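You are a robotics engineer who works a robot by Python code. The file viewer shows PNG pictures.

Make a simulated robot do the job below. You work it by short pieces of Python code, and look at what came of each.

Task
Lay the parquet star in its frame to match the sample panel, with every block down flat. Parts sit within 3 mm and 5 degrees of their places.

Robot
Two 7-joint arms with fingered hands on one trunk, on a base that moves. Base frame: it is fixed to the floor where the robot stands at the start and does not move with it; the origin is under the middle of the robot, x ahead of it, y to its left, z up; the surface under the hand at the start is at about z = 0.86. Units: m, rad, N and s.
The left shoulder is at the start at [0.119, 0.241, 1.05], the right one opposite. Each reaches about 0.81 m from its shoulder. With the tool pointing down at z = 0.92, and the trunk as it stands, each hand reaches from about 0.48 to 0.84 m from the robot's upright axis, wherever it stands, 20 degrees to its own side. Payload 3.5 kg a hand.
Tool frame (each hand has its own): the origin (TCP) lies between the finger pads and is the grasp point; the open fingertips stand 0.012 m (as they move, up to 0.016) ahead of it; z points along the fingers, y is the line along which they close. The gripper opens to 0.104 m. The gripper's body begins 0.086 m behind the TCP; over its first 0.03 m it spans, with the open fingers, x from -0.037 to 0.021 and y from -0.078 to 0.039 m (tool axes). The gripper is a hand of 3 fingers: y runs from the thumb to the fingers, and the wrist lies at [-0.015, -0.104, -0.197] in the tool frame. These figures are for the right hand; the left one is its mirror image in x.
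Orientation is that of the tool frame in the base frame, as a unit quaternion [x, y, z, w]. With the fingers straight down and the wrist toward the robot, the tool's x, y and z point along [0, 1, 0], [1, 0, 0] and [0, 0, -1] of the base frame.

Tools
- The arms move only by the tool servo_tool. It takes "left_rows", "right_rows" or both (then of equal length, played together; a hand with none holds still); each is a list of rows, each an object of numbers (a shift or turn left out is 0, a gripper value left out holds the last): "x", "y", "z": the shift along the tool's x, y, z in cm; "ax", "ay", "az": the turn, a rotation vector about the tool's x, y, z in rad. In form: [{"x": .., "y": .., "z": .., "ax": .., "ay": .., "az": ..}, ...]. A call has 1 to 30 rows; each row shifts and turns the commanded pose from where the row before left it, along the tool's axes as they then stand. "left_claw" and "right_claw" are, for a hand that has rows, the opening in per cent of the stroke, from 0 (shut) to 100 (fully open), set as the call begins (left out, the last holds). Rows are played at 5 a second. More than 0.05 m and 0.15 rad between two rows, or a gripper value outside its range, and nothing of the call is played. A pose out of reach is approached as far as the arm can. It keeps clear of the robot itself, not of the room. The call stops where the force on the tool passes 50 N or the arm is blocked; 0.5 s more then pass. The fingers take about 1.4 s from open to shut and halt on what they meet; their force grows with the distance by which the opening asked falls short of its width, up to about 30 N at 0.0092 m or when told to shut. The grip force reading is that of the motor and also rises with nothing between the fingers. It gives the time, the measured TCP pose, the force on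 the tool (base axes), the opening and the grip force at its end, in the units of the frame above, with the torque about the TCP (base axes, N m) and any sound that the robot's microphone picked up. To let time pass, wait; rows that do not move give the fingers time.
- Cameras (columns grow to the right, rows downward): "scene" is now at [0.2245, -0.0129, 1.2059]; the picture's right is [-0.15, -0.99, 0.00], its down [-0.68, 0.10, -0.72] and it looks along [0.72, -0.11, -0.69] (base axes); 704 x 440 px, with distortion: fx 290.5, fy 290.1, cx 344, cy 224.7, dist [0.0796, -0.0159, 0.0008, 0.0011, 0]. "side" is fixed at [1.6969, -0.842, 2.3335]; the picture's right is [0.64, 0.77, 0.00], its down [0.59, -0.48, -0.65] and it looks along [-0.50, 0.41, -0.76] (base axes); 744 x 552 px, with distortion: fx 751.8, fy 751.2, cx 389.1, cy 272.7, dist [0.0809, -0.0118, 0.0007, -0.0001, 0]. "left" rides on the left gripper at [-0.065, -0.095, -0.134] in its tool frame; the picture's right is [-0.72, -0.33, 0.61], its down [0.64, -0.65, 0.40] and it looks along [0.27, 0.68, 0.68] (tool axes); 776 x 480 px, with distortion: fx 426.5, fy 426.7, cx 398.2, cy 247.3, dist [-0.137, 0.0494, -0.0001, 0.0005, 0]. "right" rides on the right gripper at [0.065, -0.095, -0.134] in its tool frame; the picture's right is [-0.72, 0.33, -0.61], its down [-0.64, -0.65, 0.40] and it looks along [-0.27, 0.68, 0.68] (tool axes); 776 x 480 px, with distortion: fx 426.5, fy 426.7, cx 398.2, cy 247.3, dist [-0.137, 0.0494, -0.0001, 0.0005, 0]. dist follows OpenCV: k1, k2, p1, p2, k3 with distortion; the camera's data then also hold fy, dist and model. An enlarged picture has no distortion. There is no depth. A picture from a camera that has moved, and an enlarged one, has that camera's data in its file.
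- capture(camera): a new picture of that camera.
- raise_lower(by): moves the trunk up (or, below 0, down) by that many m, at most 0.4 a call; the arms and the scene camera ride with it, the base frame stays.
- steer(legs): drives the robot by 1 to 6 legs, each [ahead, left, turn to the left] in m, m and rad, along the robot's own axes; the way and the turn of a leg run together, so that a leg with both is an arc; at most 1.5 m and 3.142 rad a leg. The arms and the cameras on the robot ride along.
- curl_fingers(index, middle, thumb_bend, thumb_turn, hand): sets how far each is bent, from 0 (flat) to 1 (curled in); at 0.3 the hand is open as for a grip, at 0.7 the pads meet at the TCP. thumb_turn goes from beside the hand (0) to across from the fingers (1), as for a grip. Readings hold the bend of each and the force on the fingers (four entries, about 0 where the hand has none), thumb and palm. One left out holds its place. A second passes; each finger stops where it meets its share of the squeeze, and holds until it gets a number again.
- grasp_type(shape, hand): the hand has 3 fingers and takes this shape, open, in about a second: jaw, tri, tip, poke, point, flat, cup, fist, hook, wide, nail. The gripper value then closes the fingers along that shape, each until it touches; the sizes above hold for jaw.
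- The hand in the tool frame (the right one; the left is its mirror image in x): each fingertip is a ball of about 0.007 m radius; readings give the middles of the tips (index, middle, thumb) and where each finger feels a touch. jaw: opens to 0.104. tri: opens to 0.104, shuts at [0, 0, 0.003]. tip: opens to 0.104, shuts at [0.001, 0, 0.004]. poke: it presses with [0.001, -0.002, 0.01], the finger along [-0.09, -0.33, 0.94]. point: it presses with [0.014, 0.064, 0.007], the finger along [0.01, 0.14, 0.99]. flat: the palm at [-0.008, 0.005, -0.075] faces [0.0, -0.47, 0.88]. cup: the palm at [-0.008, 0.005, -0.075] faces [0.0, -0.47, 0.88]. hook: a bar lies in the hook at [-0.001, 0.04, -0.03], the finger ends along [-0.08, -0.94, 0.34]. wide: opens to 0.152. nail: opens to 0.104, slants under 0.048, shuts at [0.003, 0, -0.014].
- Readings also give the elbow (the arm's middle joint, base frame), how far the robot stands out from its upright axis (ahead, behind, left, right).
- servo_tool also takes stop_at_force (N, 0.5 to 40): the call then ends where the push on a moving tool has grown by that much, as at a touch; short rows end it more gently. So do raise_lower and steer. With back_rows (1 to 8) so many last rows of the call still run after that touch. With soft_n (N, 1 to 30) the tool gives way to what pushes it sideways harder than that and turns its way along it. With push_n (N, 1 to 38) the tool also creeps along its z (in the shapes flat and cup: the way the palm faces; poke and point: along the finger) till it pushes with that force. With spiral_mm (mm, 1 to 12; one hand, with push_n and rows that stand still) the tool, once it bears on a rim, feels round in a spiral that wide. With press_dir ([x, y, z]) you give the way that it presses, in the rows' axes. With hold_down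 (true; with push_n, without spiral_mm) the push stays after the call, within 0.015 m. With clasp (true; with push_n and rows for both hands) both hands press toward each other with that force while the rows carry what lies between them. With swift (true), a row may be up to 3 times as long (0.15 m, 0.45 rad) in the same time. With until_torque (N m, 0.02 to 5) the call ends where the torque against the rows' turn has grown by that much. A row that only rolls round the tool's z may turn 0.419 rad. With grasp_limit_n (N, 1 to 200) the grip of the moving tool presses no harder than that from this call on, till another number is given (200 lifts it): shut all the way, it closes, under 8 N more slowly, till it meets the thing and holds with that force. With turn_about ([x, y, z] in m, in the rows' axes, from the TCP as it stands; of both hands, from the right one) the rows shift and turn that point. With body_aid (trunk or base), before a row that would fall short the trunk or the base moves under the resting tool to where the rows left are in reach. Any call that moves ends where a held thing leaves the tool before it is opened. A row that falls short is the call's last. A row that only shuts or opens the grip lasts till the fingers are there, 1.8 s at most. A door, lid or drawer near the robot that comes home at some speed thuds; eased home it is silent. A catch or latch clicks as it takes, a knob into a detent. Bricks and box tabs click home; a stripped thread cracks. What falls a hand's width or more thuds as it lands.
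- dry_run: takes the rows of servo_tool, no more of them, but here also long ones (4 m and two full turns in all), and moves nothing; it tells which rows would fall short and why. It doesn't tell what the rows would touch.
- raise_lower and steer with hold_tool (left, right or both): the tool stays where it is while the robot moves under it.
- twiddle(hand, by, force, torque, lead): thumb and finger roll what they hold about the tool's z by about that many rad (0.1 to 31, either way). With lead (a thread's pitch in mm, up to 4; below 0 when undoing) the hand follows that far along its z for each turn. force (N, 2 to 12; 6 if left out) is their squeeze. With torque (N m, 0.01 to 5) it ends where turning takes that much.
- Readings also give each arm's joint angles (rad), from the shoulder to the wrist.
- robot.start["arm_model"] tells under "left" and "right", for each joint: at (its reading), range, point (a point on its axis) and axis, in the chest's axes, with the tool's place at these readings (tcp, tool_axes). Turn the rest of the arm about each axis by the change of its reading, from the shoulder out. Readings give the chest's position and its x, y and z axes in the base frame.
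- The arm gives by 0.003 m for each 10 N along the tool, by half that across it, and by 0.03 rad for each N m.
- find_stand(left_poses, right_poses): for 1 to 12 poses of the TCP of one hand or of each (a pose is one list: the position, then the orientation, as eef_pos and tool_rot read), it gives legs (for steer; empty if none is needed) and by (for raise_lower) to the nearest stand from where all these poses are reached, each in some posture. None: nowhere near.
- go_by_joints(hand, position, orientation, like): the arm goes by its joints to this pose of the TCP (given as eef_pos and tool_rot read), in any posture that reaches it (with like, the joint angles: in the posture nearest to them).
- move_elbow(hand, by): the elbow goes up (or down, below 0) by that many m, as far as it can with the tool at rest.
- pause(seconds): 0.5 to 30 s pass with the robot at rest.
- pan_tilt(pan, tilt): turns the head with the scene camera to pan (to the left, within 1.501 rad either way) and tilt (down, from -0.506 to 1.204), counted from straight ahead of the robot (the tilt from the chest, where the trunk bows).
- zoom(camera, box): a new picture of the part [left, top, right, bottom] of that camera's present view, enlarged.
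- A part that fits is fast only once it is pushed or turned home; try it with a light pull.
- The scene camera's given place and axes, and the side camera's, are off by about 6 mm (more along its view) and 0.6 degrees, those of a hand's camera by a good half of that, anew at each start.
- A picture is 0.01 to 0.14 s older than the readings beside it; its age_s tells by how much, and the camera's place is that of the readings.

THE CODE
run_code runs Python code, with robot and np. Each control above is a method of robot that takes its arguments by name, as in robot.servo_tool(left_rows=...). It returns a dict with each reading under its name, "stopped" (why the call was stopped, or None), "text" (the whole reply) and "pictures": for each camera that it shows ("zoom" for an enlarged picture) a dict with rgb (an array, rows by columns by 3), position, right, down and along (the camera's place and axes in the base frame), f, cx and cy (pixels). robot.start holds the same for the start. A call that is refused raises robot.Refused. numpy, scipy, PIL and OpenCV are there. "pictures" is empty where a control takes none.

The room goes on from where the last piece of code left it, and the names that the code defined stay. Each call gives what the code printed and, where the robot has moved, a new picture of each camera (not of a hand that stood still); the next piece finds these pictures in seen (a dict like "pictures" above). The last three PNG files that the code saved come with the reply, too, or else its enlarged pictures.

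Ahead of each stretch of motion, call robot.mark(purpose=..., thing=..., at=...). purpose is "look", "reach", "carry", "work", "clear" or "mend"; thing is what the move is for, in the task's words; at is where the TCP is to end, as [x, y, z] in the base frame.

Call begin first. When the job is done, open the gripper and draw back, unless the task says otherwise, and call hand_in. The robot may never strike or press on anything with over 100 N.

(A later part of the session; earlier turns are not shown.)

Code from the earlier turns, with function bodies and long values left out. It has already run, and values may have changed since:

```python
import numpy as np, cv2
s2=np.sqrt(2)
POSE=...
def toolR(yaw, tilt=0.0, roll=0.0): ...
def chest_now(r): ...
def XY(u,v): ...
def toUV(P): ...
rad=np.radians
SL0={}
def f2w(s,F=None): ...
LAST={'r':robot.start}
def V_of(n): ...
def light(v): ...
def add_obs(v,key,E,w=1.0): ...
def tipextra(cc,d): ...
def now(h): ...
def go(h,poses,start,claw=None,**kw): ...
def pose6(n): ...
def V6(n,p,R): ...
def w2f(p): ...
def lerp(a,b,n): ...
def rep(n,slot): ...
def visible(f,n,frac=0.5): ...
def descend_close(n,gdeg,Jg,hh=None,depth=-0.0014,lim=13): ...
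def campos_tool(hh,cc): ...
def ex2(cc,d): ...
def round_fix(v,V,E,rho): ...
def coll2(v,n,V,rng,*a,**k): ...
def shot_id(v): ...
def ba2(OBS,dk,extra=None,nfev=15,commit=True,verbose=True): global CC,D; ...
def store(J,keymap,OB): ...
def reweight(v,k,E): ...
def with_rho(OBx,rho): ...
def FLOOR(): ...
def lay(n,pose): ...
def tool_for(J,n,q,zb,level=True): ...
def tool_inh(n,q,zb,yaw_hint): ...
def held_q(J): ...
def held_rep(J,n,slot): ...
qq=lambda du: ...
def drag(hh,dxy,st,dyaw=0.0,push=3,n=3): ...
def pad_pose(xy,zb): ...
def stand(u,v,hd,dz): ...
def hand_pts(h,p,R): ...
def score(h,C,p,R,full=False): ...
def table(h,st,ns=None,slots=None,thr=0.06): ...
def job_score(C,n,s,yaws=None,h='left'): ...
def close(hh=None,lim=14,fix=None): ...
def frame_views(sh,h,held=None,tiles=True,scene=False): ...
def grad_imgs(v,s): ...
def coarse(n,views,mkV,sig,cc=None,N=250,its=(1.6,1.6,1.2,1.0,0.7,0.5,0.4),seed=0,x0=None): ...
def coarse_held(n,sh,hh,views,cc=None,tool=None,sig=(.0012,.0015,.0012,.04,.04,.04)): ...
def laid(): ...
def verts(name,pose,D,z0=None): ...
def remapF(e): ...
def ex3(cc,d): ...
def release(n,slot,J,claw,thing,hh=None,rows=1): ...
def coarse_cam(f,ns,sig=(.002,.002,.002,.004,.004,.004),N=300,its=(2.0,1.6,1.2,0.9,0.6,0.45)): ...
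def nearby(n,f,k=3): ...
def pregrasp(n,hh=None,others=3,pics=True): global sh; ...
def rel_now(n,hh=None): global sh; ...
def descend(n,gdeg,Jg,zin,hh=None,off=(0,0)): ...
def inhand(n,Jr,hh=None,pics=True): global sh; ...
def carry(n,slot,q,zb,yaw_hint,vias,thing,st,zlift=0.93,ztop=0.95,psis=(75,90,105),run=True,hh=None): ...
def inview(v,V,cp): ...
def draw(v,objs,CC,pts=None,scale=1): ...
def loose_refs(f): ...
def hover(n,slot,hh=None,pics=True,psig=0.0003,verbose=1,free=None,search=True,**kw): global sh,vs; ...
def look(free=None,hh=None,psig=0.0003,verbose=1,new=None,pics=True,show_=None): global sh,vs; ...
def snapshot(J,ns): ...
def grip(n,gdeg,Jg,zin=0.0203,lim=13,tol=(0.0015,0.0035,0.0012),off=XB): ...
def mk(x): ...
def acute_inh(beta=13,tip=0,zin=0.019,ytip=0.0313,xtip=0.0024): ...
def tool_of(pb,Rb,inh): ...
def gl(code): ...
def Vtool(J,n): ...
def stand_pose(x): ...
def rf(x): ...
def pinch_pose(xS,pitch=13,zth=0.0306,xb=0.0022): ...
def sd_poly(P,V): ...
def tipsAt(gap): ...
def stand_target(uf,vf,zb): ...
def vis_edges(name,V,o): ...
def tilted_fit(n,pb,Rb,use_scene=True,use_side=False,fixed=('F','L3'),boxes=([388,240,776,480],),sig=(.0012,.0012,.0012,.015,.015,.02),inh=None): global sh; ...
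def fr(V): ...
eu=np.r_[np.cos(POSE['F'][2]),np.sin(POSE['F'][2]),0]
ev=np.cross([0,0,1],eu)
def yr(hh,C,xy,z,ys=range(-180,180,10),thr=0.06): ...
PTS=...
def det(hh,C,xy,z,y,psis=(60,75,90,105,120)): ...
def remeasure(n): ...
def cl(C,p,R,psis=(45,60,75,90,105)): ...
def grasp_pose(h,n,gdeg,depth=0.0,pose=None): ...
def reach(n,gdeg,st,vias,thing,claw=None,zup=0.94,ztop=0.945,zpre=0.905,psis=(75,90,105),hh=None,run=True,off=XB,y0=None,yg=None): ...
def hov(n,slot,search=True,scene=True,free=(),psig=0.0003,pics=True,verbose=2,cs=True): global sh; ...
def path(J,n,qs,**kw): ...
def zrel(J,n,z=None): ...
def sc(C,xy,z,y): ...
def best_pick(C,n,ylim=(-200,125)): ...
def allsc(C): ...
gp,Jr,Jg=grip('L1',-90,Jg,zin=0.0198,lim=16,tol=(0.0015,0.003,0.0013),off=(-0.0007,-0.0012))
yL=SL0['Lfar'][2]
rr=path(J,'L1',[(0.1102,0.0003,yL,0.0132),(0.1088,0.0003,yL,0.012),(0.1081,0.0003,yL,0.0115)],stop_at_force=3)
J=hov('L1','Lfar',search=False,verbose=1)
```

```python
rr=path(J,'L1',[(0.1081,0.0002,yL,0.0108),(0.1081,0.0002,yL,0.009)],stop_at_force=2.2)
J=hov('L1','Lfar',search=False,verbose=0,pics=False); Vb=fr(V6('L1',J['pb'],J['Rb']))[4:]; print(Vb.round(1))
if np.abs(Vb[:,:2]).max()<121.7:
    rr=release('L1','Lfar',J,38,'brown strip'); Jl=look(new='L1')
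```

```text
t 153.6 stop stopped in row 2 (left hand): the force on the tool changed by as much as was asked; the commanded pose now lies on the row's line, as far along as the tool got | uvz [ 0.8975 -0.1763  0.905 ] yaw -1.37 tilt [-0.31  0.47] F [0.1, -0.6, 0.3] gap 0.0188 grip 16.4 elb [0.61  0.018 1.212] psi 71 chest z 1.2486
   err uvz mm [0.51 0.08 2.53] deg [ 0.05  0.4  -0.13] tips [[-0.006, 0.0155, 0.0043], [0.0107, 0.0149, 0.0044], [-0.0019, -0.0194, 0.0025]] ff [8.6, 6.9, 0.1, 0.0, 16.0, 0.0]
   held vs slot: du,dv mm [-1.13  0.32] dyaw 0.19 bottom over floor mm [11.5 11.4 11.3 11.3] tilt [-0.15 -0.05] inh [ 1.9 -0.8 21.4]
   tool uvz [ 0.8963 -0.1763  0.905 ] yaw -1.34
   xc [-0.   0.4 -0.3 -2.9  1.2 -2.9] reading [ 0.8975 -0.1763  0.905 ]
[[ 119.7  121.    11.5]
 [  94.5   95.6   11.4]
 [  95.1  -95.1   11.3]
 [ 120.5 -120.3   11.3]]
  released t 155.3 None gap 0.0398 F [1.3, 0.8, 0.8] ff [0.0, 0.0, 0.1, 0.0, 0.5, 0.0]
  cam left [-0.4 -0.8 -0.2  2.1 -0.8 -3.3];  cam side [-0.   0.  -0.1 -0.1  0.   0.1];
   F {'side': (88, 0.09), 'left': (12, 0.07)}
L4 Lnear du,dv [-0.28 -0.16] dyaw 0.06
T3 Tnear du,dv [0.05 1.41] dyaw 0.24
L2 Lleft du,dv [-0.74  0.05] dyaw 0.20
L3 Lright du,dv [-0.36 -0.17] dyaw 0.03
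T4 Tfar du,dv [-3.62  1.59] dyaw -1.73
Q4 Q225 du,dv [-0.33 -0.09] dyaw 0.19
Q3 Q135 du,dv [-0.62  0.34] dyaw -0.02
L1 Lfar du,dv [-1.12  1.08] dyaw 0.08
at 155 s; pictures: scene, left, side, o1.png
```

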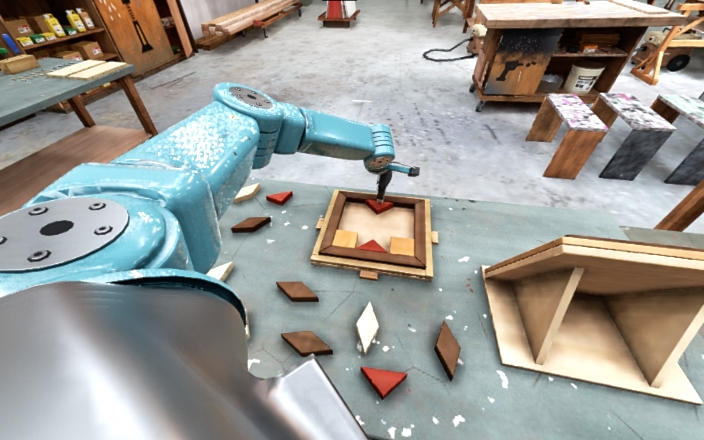

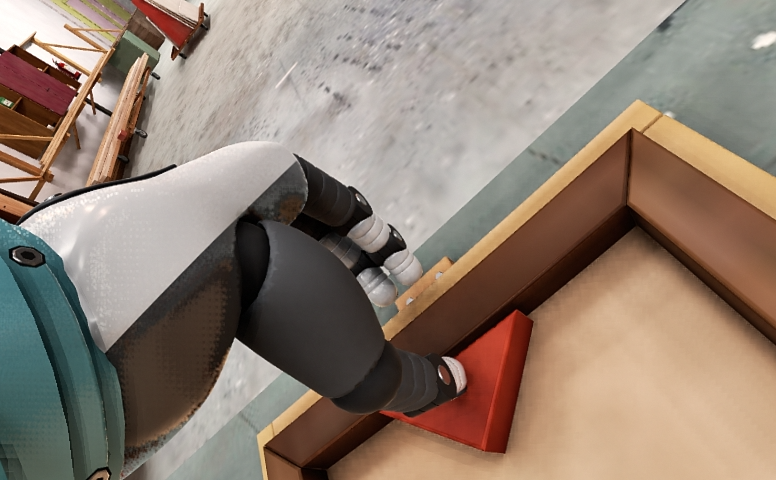

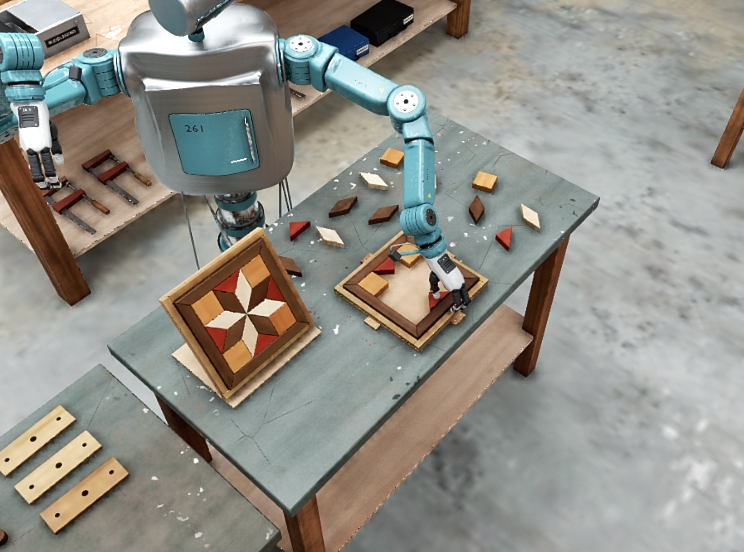

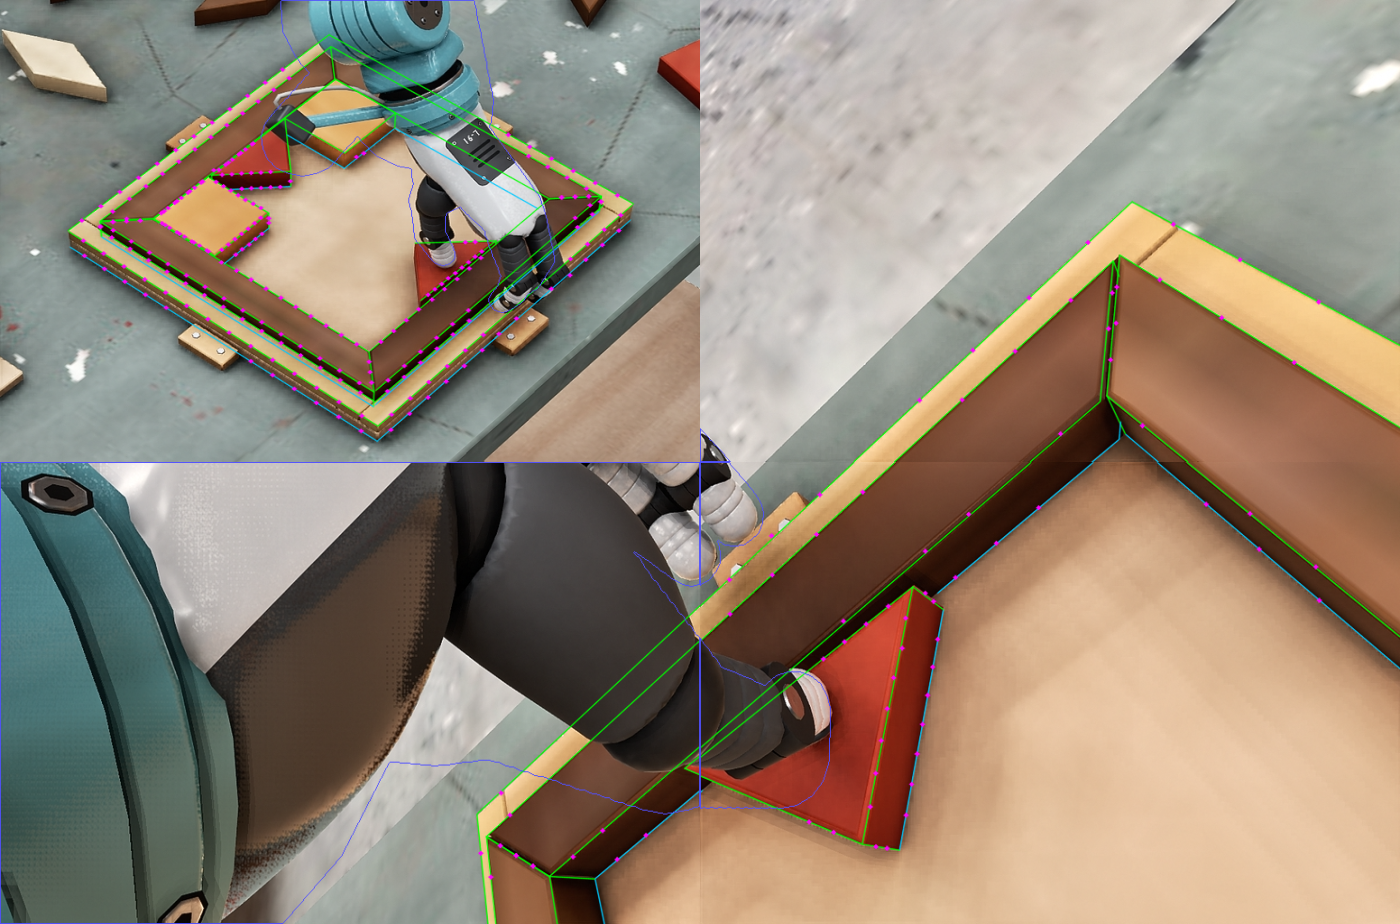

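```python
def fw3(uf,vf,zf): return np.r_[f2w(np.array([uf,vf,0.]))[:2],FLOOR()+zf]
TH_OPEN=np.array([0.0,-0.060,0.002]); Rp=toolR(POSE['F'][2]+rad(-1))
def thumb_at(uf,vf,zf,R=None,tt=TH_OPEN): R=Rp if R is None else R; return fw3(uf,vf,zf)-R@tt,R
st=Jl['tool']; p1=thumb_at(0.0495,0.0165,0.013); print(toUV(st[0]),toUV(p1[0]))
poses=[(st[0]+[0,0,0.004],st[1]),(np.r_[0.6*st[0][:2]+0.4*p1[0][:2],st[0][2]+0.005],Rp),(np.r_[p1[0][:2],st[0][2]+0.003],Rp),(np.r_[p1[0][:2],st[0][2]-0.005],Rp),(np.r_[p1[0][:2],p1[0][2]+0.004],Rp),p1]
robot.mark(purpose='work',thing='red triangle',at=[float(x) for x in thumb_at(0.0596,0.0117,0.013)[0]])
rr=go('left',poses,st,claw=100)
Jl=look(new='T4'); tt=np.array(rr['left_fingertips'][2]); print(fr((Jl['tool'][0]+Jl['tool'][1]@tt)[None]))
```

```text
[[ 0.8974 -0.1771  0.9051]] [[ 0.8978 -0.1591  0.8873]]
t 157.0 stop None | uvz [ 0.8989 -0.1591  0.8857] yaw -0.92 tilt [0.28 0.19] F [-0.3, 0.1, 0.8] gap 0.1031 grip 0.2 elb [0.605 0.021 1.201] psi 71 chest z 1.2486
   err uvz mm [ 1.05  0.   -1.64] deg [0.15 0.3  0.02] tips [[-0.0056, 0.0544, 0.0049], [0.0106, 0.0586, 0.0041], [0.0004, -0.0602, 0.0013]] ff [0.0, 0.0, 0.1, 0.1, 0.0, 0.0]
  cam left [ 0.8  0.7 -2.3  5.9 -4.9 -3. ];  cam side [-0.   0.  -0.1 -0.   0.   0. ];
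   F {'side': (87, 0.09), 'left': (13, 0.06)}
L4 Lnear du,dv [-0.29 -0.33] dyaw 0.10
T3 Tnear du,dv [0.08 1.52] dyaw 0.24
L2 Lleft du,dv [-0.74  0.05] dyaw 0.20
L3 Lright du,dv [-0.61 -0.15] dyaw -0.03
T4 Tfar du,dv [-3.75  1.39] dyaw -1.63
Q4 Q225 du,dv [-0.34 -0.11] dyaw 0.20
Q3 Q135 du,dv [-0.62  0.34] dyaw -0.02
L1 Lfar du,dv [-1.01  0.99] dyaw -0.01
[[49.1527 16.0608 13.3984]]
at 157 s; pictures: scene, left, side, o1.png
```

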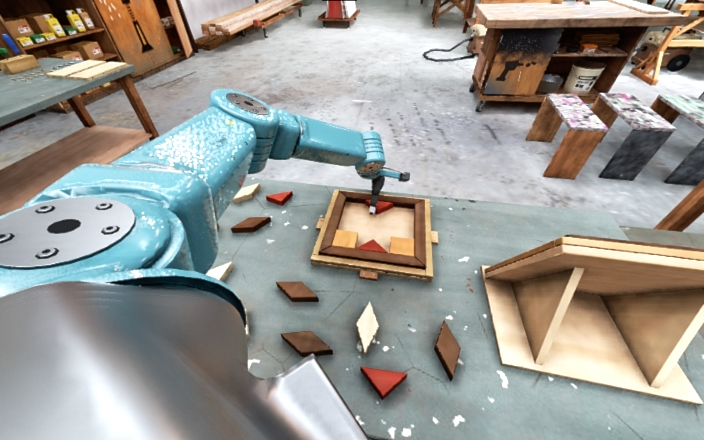

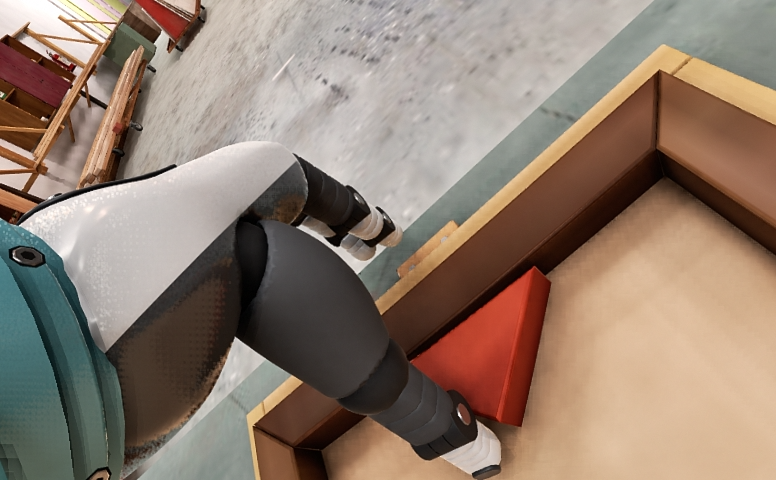

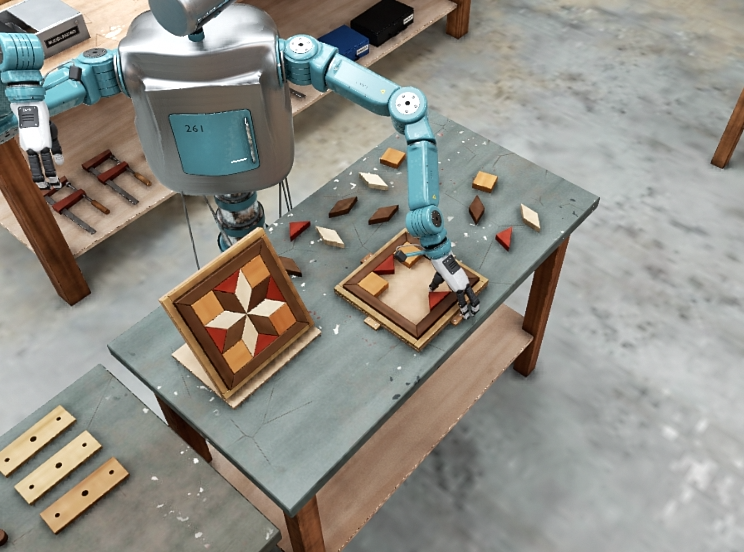

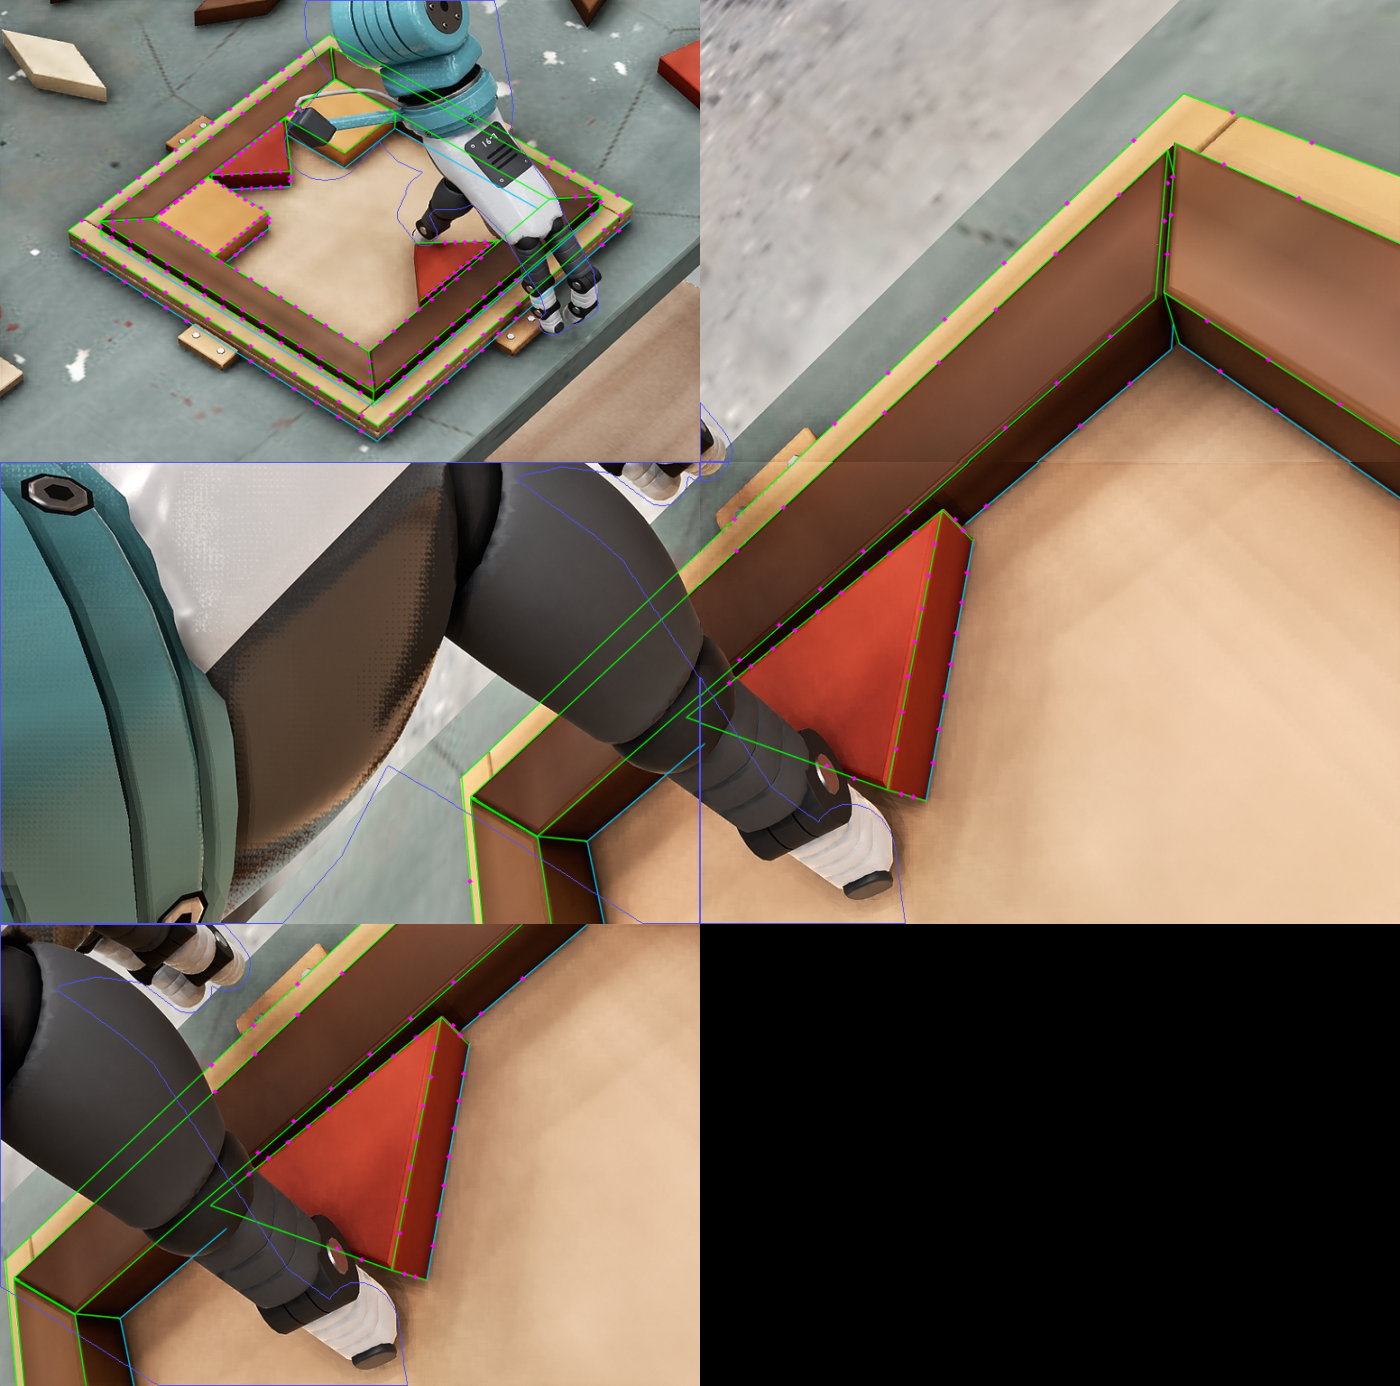

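```python
st=Jl['tool']; dv_=0.95*eu-0.31*ev
rr=go('left',[(st[0]+dv_*s_,st[1]) for s_ in (0.004,0.007,0.0092)],st,stop_at_force=2.5)
POSE['T4']=f2w(SL0['Tfar']+np.array([-0.001,0.0003,0]))
Jl=look(new='T4'); print(fr((Jl['tool'][0]+Jl['tool'][1]@tt)[None]),rr['left_touch'] if 'left_touch' in rr else None)
```

```text
t 158.0 stop None | uvz [ 0.9065 -0.1624  0.8885] yaw -0.99 tilt [0.24 0.1 ] F [0.1, 0.1, -0.2] gap 0.1031 grip 0.0 elb [0.603 0.014 1.201] psi 70 chest z 1.2486
   err uvz mm [0.14 0.33 1.32] deg [-0.11  0.42 -0.1 ] tips [[-0.0056, 0.0544, 0.0049], [0.0106, 0.0586, 0.0041], [0.0004, -0.0602, 0.0013]] ff [0.1, 0.0, 0.0, 0.0, 0.4, 0.0]
  cam left [ 0.5 -0.   0.4  2.3 -1.9 -1.2];  cam side [-0.   0.  -0.1 -0.   0.   0.1];
   F {'side': (85, 0.08), 'left': (14, 0.08)}
L4 Lnear du,dv [-0.25 -0.47] dyaw 0.09
T3 Tnear du,dv [0.07 1.49] dyaw 0.24
L2 Lleft du,dv [-0.74  0.05] dyaw 0.20
L3 Lright du,dv [-0.71 -0.12] dyaw -0.05
T4 Tfar du,dv [ 0.14 -2.86] dyaw 0.11
Q4 Q225 du,dv [-0.35 -0.11] dyaw 0.20
Q3 Q135 du,dv [-0.62  0.34] dyaw -0.02
L1 Lfar du,dv [-0.32  1.32] dyaw 0.32
[[58.5743 13.3136 14.7226]] [None, None, [-0.0049, -0.0533, -0.0028]]
at 158 s; pictures: scene, left, side, o1.png
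```

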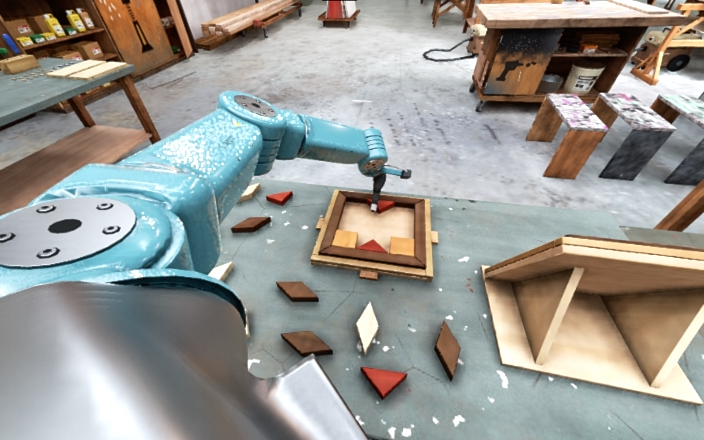

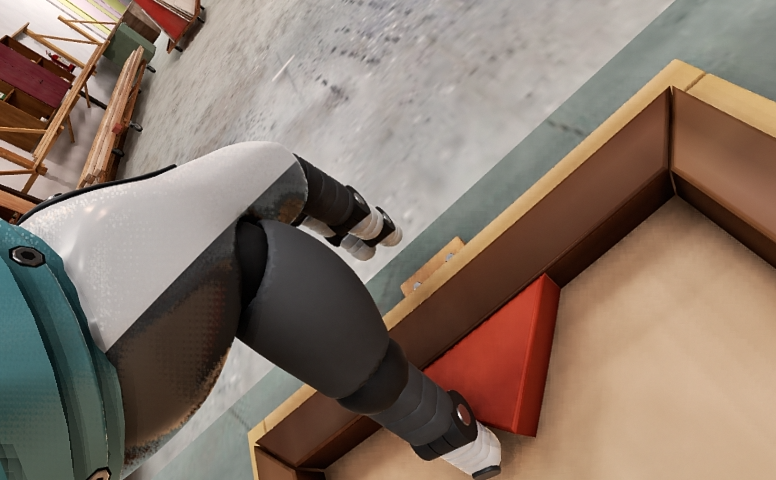

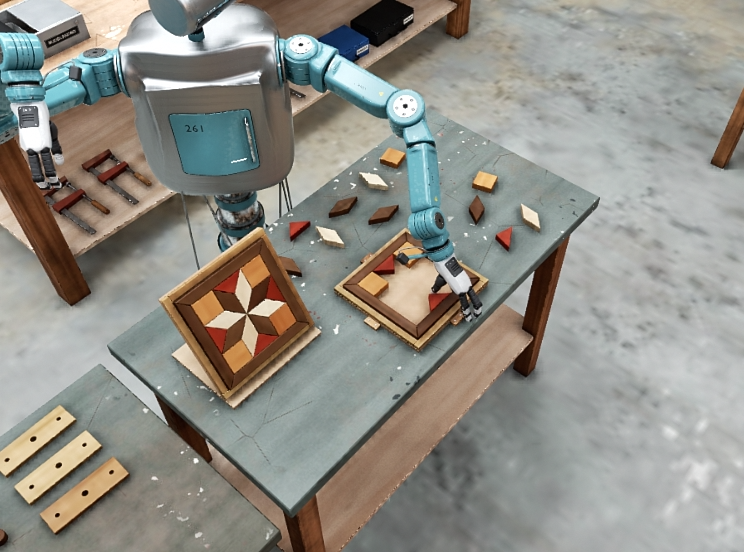

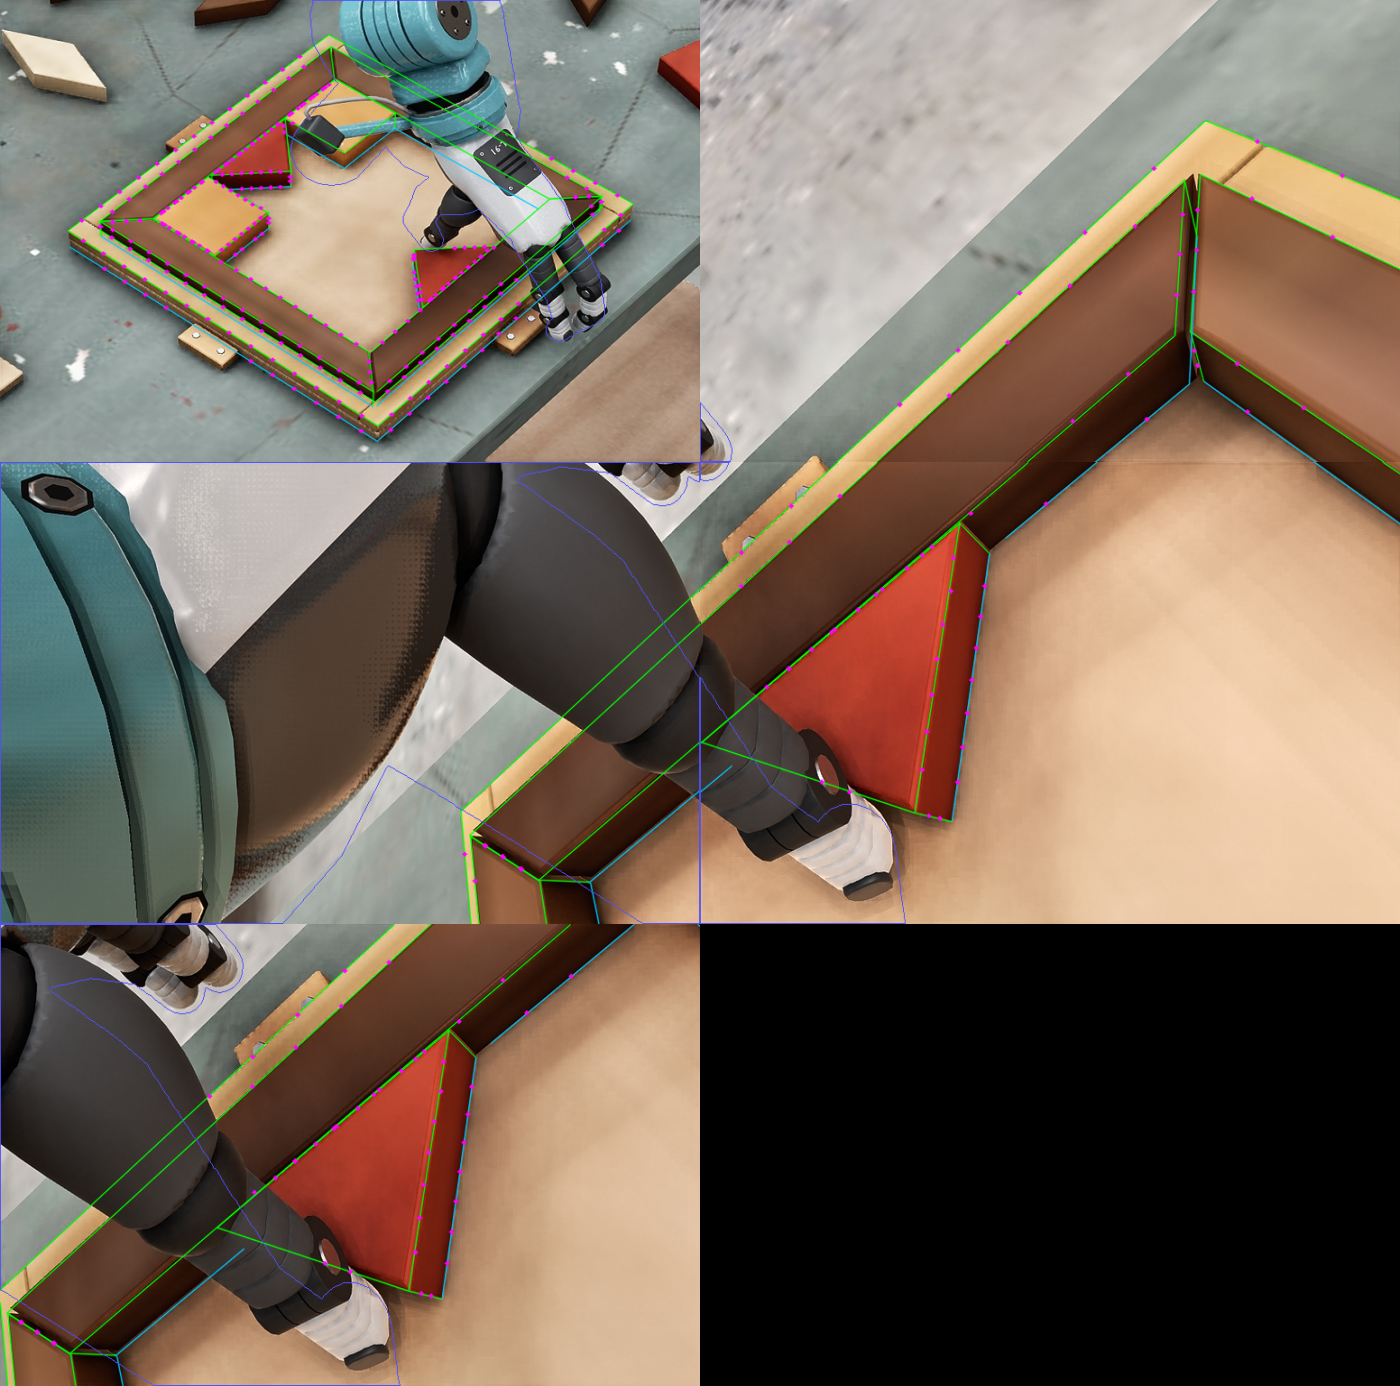

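```python
C=chest_now(LAST['r'])
for y in (60,75,90): det('left',C,*PTS['Tright'],y,psis=(30,45,60,75,90))
for dz in (0.15,0.12): det('left',stand(0.112,-0.1824,-41.8,dz),*PTS['Tright'],90,psis=(30,45,60,75,90))
det('left',C,*PTS['T2'],182.6); det('left',C,*PTS['Tleft'],-90)
for xy in [(0.872,0.055),(0.85,0.06),(0.9,0.11)]: print(xy,yr('left',C,XY(*xy),0.882,ys=range(-100,130,10),thr=0.1))
print(toUV(V_of('T1'))[:3],toUV(V_of('B1'))[:4],toUV(V_of('W1'))[:4],toUV(V_of('T2'))[:3],toUV(V_of('W4'))[:4],sep='\n')
rr_=reach('T2',90,Jl['tool'],[(0.66,-0.19,0.96,-80)],'red triangle',claw=48,run=False,psis=(60,75,90,105))
```

```text
yaw 60 d 0.531 mg [-0.12  0.13  0.41  0.37  0.26] q [ 1.66  0.52 -2.15  1.05  1.38 -1.51  2.37] E [ 0.6  -0.12  1.23] S [ 0.31 -0.04  1.25]
yaw 75 d 0.558 mg [-0.09  0.17  0.4   0.3   0.21] q [ 1.6   0.42 -2.12  0.79  1.51 -1.6   2.43] E [ 0.59 -0.15  1.21] S [ 0.31 -0.04  1.25]
90 None
yaw 90 d 0.562 mg [-0.1   0.17  0.25  0.16  0.06] q [ 1.69  0.42 -2.12  0.73  1.64 -1.75  2.56] E [ 0.6  -0.16  1.19] S [ 0.32 -0.05  1.2 ]
yaw 90 d 0.546 mg [-0.13  0.13  0.22  0.1  -0.02] q [ 1.83  0.5  -2.15  0.91  1.67 -1.79  2.63] E [ 0.62 -0.15  1.19] S [ 0.33 -0.05  1.17]
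yaw 182.6 d 0.341 mg [0.19 0.42 0.42 0.42 0.36] q [ 1.54  0.94 -2.02  2.09  1.92 -0.96 -1.49] E [0.61 0.   1.21] S [ 0.31 -0.04  1.25]
yaw -90 d 0.515 mg [0.25 0.56 0.83 0.8  0.65] q [ 0.67  1.28 -0.75  1.18  2.04 -1.07 -1.27] E [0.56 0.13 1.17] S [ 0.31 -0.04  1.25]
(0.872, 0.055) [(-50, 90)]
(0.85, 0.06) [(-60, 100)]
(0.9, 0.11) [(-20, 70)]
[[0.8613 0.1547 0.8785]
 [0.8463 0.1021 0.8785]
 [0.899  0.0871 0.8785]]
[[0.7174 0.1912 0.8785]
 [0.7304 0.1377 0.8785]
 [0.7775 0.109  0.8785]
 [0.7645 0.1626 0.8785]]
[[0.9211 0.1972 0.8785]
 [0.8845 0.2383 0.8785]
 [0.8295 0.2415 0.8785]
 [0.8661 0.2004 0.8785]]
[[ 0.4406 -0.185   0.8785]
 [ 0.4038 -0.2255  0.8785]
 [ 0.4442 -0.2624  0.8785]]
[[ 0.5671 -0.1858  0.8785]
 [ 0.5157 -0.166   0.8785]
 [ 0.4654 -0.1885  0.8785]
 [ 0.5168 -0.2082  0.8785]]
28 rows; hand-sample 0.135; reach 0.317..0.526 margin [-0.47  0.08  0.32  0.32] arm clear [0.125 0.125 0.125 0.125]
   grip yaw -177.3
NOT RUN every row is in reach
left fingertips at the last pose, as now bent (base frame): [[0.402, -0.152, 0.876], [0.401, -0.17, 0.876], [0.515, -0.134, 0.878]]
at 158 s; pictures: scene, side
```

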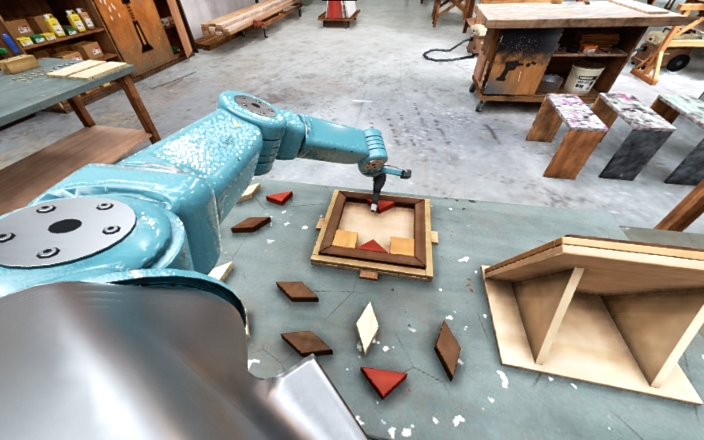

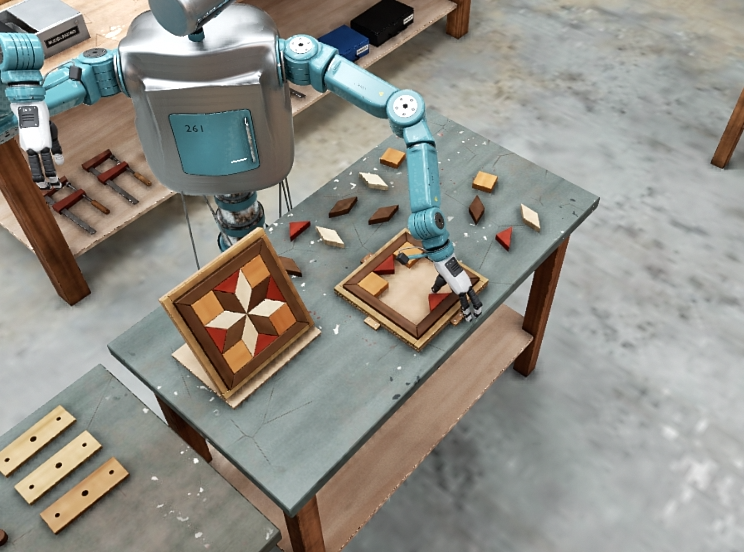

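```python
st=Jl['tool']; back=-0.002*(eu-ev)/s2
up=[(st[0]+back+[0,0,z_],st[1]) for z_ in (0.004,0.018,0.036)]
robot.mark(purpose='clear',thing='red triangle',at=[float(x) for x in up[-1][0]])
rr=go('left',up,st); st=now('left')
rr=reach('T2',90,st,[(0.68,-0.18,0.96,-75)],'red triangle',claw=47,zup=0.94,psis=(60,75,90,105))
if rr: Jg=pregrasp('T2')
```

```text
t 159.1 stop None | uvz [ 0.9059 -0.1602  0.924 ] yaw -1.09 tilt [0.13 0.07] F [0.2, -0.1, 0.0] gap 0.1031 grip 0.0 elb [0.609 0.032 1.219] psi 73 chest z 1.2486
   err uvz mm [ 0.24  1.16 -0.29] deg [-0.02  0.07 -0.11] tips [[-0.0056, 0.0544, 0.0049], [0.0106, 0.0586, 0.0041], [0.0004, -0.0602, 0.0013]] ff [0.0, 0.0, 0.2, 0.0, 0.0, 0.0]
28 rows; hand-sample 0.135; reach 0.317..0.515 margin [-0.5   0.02  0.32  0.32] arm clear [0.125 0.125 0.125 0.125]
   grip yaw -177.3
t 165.1 stop None | uvz [ 0.4261 -0.2229  0.9044] yaw -177.23 tilt [-0.11  0.1 ] F [-0.5, 0.5, -0.4] gap 0.0481 grip 0.0 elb [0.607 0.016 1.21 ] psi 78 chest z 1.2517
   err uvz mm [ 1.36 -1.28 -0.61] deg [-0.12  0.08  0.1 ] tips [[-0.0062, 0.0302, 0.0041], [0.0108, 0.0321, 0.0044], [0.0, -0.0323, 0.0032]] ff [0.0, 0.1, 0.0, 0.0, 0.0, 0.1]
  cam left [ 0.9  1.  -1.8 -1.6  0.6  1.7];
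   T2 {'left': (23, 0.04)}
   T2 coarse [ 0.8  1.6 -1.2 -1.4  1.4  1.9] moved [-0.1  -0.02] 0.08 tool [ 0.4285 -0.2225  0.9046] cam [ 0.4261 -0.2229  0.9044] eef [ 0.427  -0.222   0.9024]
at 165 s; pictures: scene, left, side, o1.png
```

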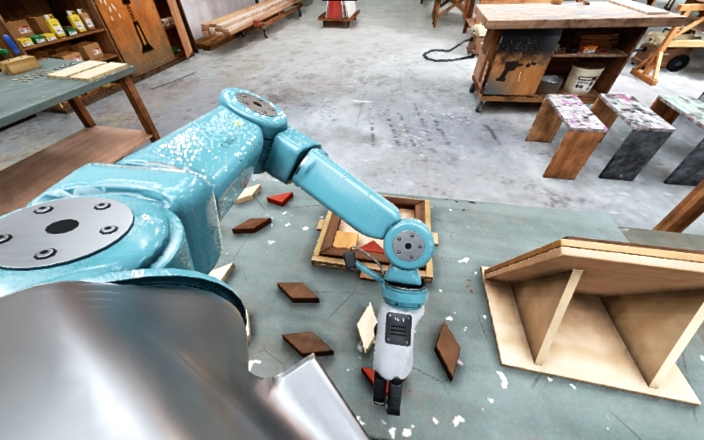

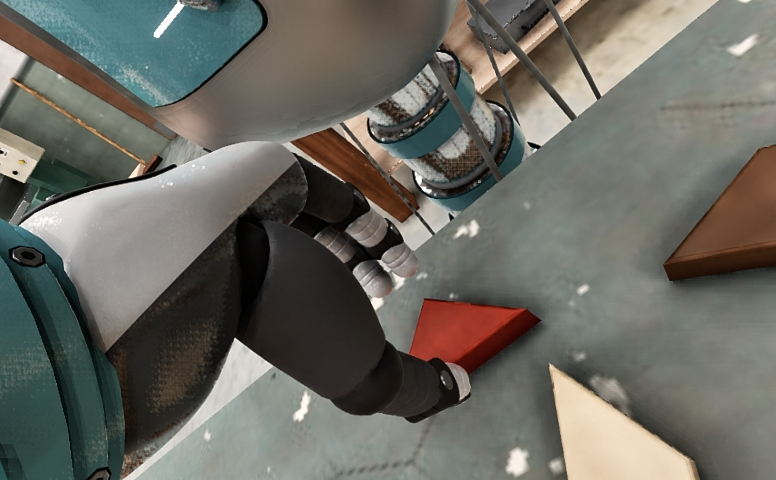

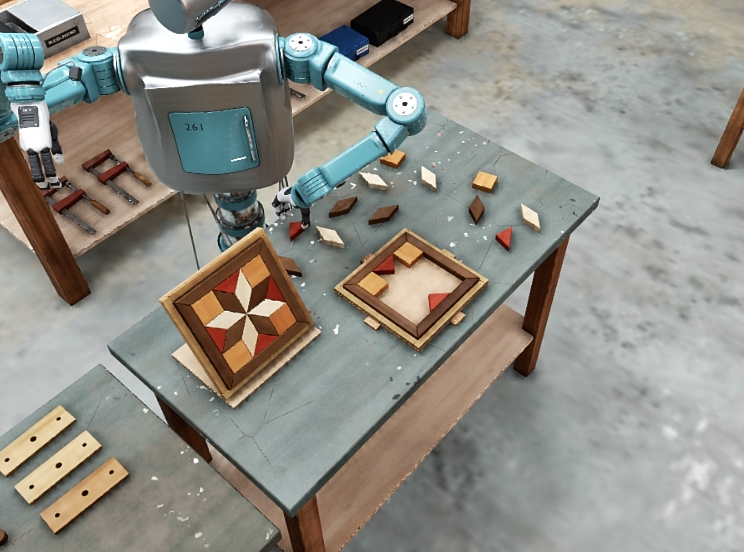

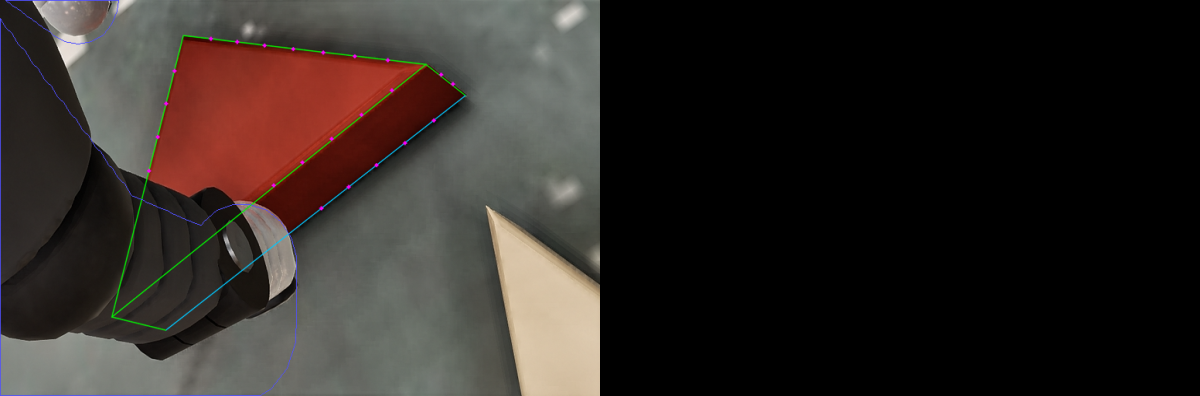

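```python
gp,Jr,Jg=grip('T2',90,Jg,zin=0.0188,lim=13,tol=(0.0011,0.003,0.0012))
print((Vtool(Jg,'T2')*1000).round(1))
```

```text
t 166.4 stop None | uvz [ 0.4209 -0.2226  0.8795] yaw -177.13 tilt [-0.02  0.3 ] F [-0.7, -0.2, 0.3] gap 0.0481 grip 0.1 elb [0.605 0.012 1.196] psi 78 chest z 1.2517
   err uvz mm [-3.71 -0.94  0.35] deg [-0.3  -0.05  0.12] tips [[-0.0062, 0.0302, 0.0041], [0.0108, 0.0321, 0.0044], [0.0, -0.0323, 0.0032]] ff [0.0, 0.0, 0.0, 0.0, 0.0, 0.0]
   at grip: off in tool xyz mm [-0.5   1.02 -0.66] yaw 0.03
  closed t 167.7 gap 0.0286 grip 12.9 ff [5.4, 4.1, 0.2, 0.0, 8.9, 0.0] F [0.4, 0.3, 0.0] 
   tips [[-0.0061, 0.0204, 0.0032], [0.0109, 0.0234, 0.0046], [-0.0017, -0.0207, 0.0028]] touch [[-0.0027, 0.0172, 0.0042], [0.0081, 0.019, 0.0038], [0.0001, -0.016, 0.002]]
   coarse [ 0.   5.9 -0.1] [ 0.4 -0.4 -1.5] score 11.2
   in hand [ 3.2 -1.6 19.4] before 19.5 block z -1.0 tilt [-0.45 -1.62]
[[-35.6 -12.9   0.2]
 [  4.5  24.5   1.6]
 [ 41.8 -15.6   1.8]
 [-35.9 -13.1  18.4]
 [  4.1  24.2  19.8]
 [ 41.4 -15.9  20. ]]
at 168 s; pictures: scene, left, side, o2.png
```

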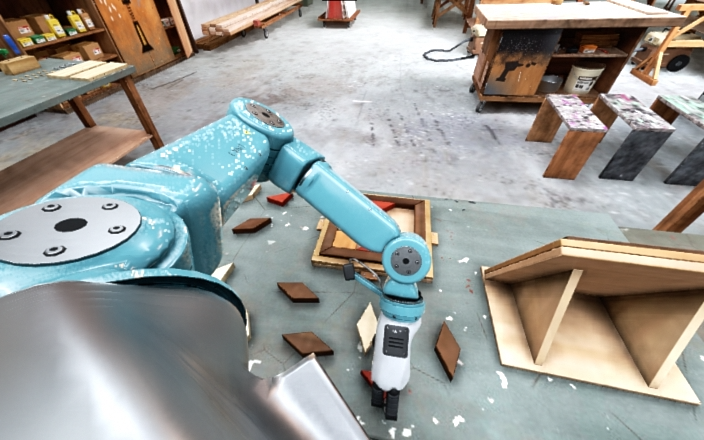

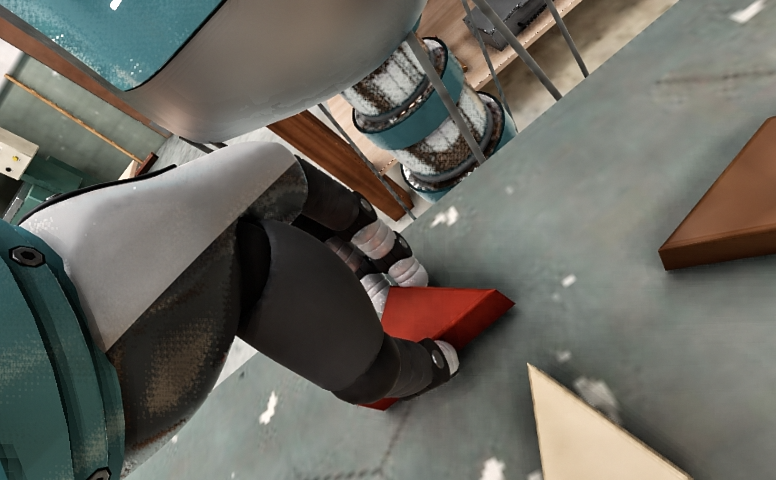

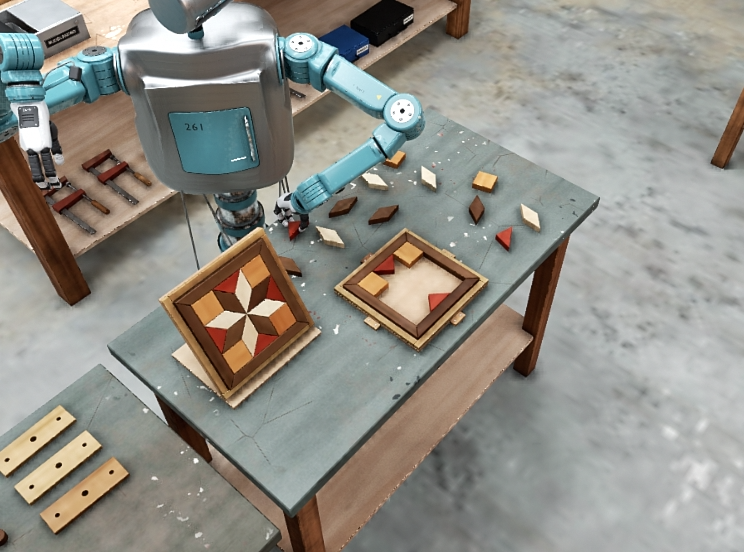

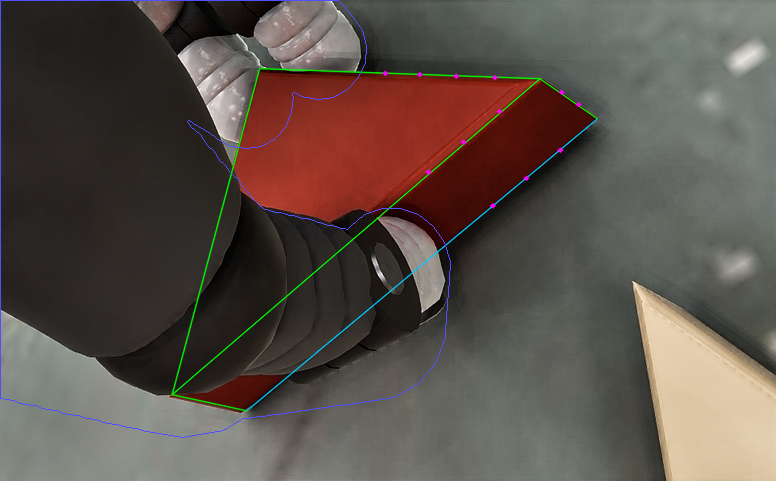

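```python
rr=carry('T2','Tleft',[0.0015,0.079,SL0['Tleft'][2]],0.026,-90,[],'red triangle',Jg['tool'],zlift=0.94,ztop=0.945,psis=(60,75,90))
if rr: J=hov('T2','Tleft',verbose=1)
```

```text
17 rows; hand-sample 0.134; reach 0.322..0.510 margin [-0.24  0.34  0.34] arm clear [0.124 0.124 0.124]
t 171.6 stop None | uvz [ 0.785  -0.0958  0.9173] yaw -92.28 tilt [-0.65  1.24] F [0.3, 0.8, -0.8] gap 0.0283 grip 12.9 elb [0.569 0.121 1.225] psi 71 chest z 1.2571
   err uvz mm [-1.08  1.04 -0.32] deg [ 0.16 -0.04 -0.29] tips [[-0.0061, 0.0204, 0.0032], [0.0106, 0.0223, 0.0041], [0.0005, -0.0206, 0.0026]] ff [7.8, 6.8, 0.0, 0.1, 11.9, 0.0]
   coarse [-0.1  0.6 -0.3] [ 0.7 -0.5  0.2] score 13.1
  cam left [-1.6  1.2 -0.1  0.4  5.7 -1.3];  cam scene [-0.8 -1.3  2.5 -1.8 -0.3 -0.7];  cam side [-0.1  0.1 -0.1  0.   0.1 -0.2];
   F {'side': (135, 0.11), 'left': (40, 0.1), 'scene': (14, 0.17)}
   T2 {'side': (30, 0.24), 'left': (25, 0.06), 'scene': (22, 0.16)}
   in-hand change [-0.01 -1.12 -0.89] [-0.48 -0.26 -0.25]
   held vs slot: du,dv mm [ 1.23 -1.03] dyaw -0.38 bottom over floor mm [27.5 26.5 26.3] tilt [ 0.91 -0.57] inh [ 2.9 -2.2 18.3]
   tool uvz [ 0.7862 -0.0952  0.9173] yaw -92.37
   xc [-0.4  2.  -0.2  2.9  0.5 -0.6] reading [ 0.785  -0.0958  0.9173]
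at 172 s; pictures: scene, left, side, o1.png
```

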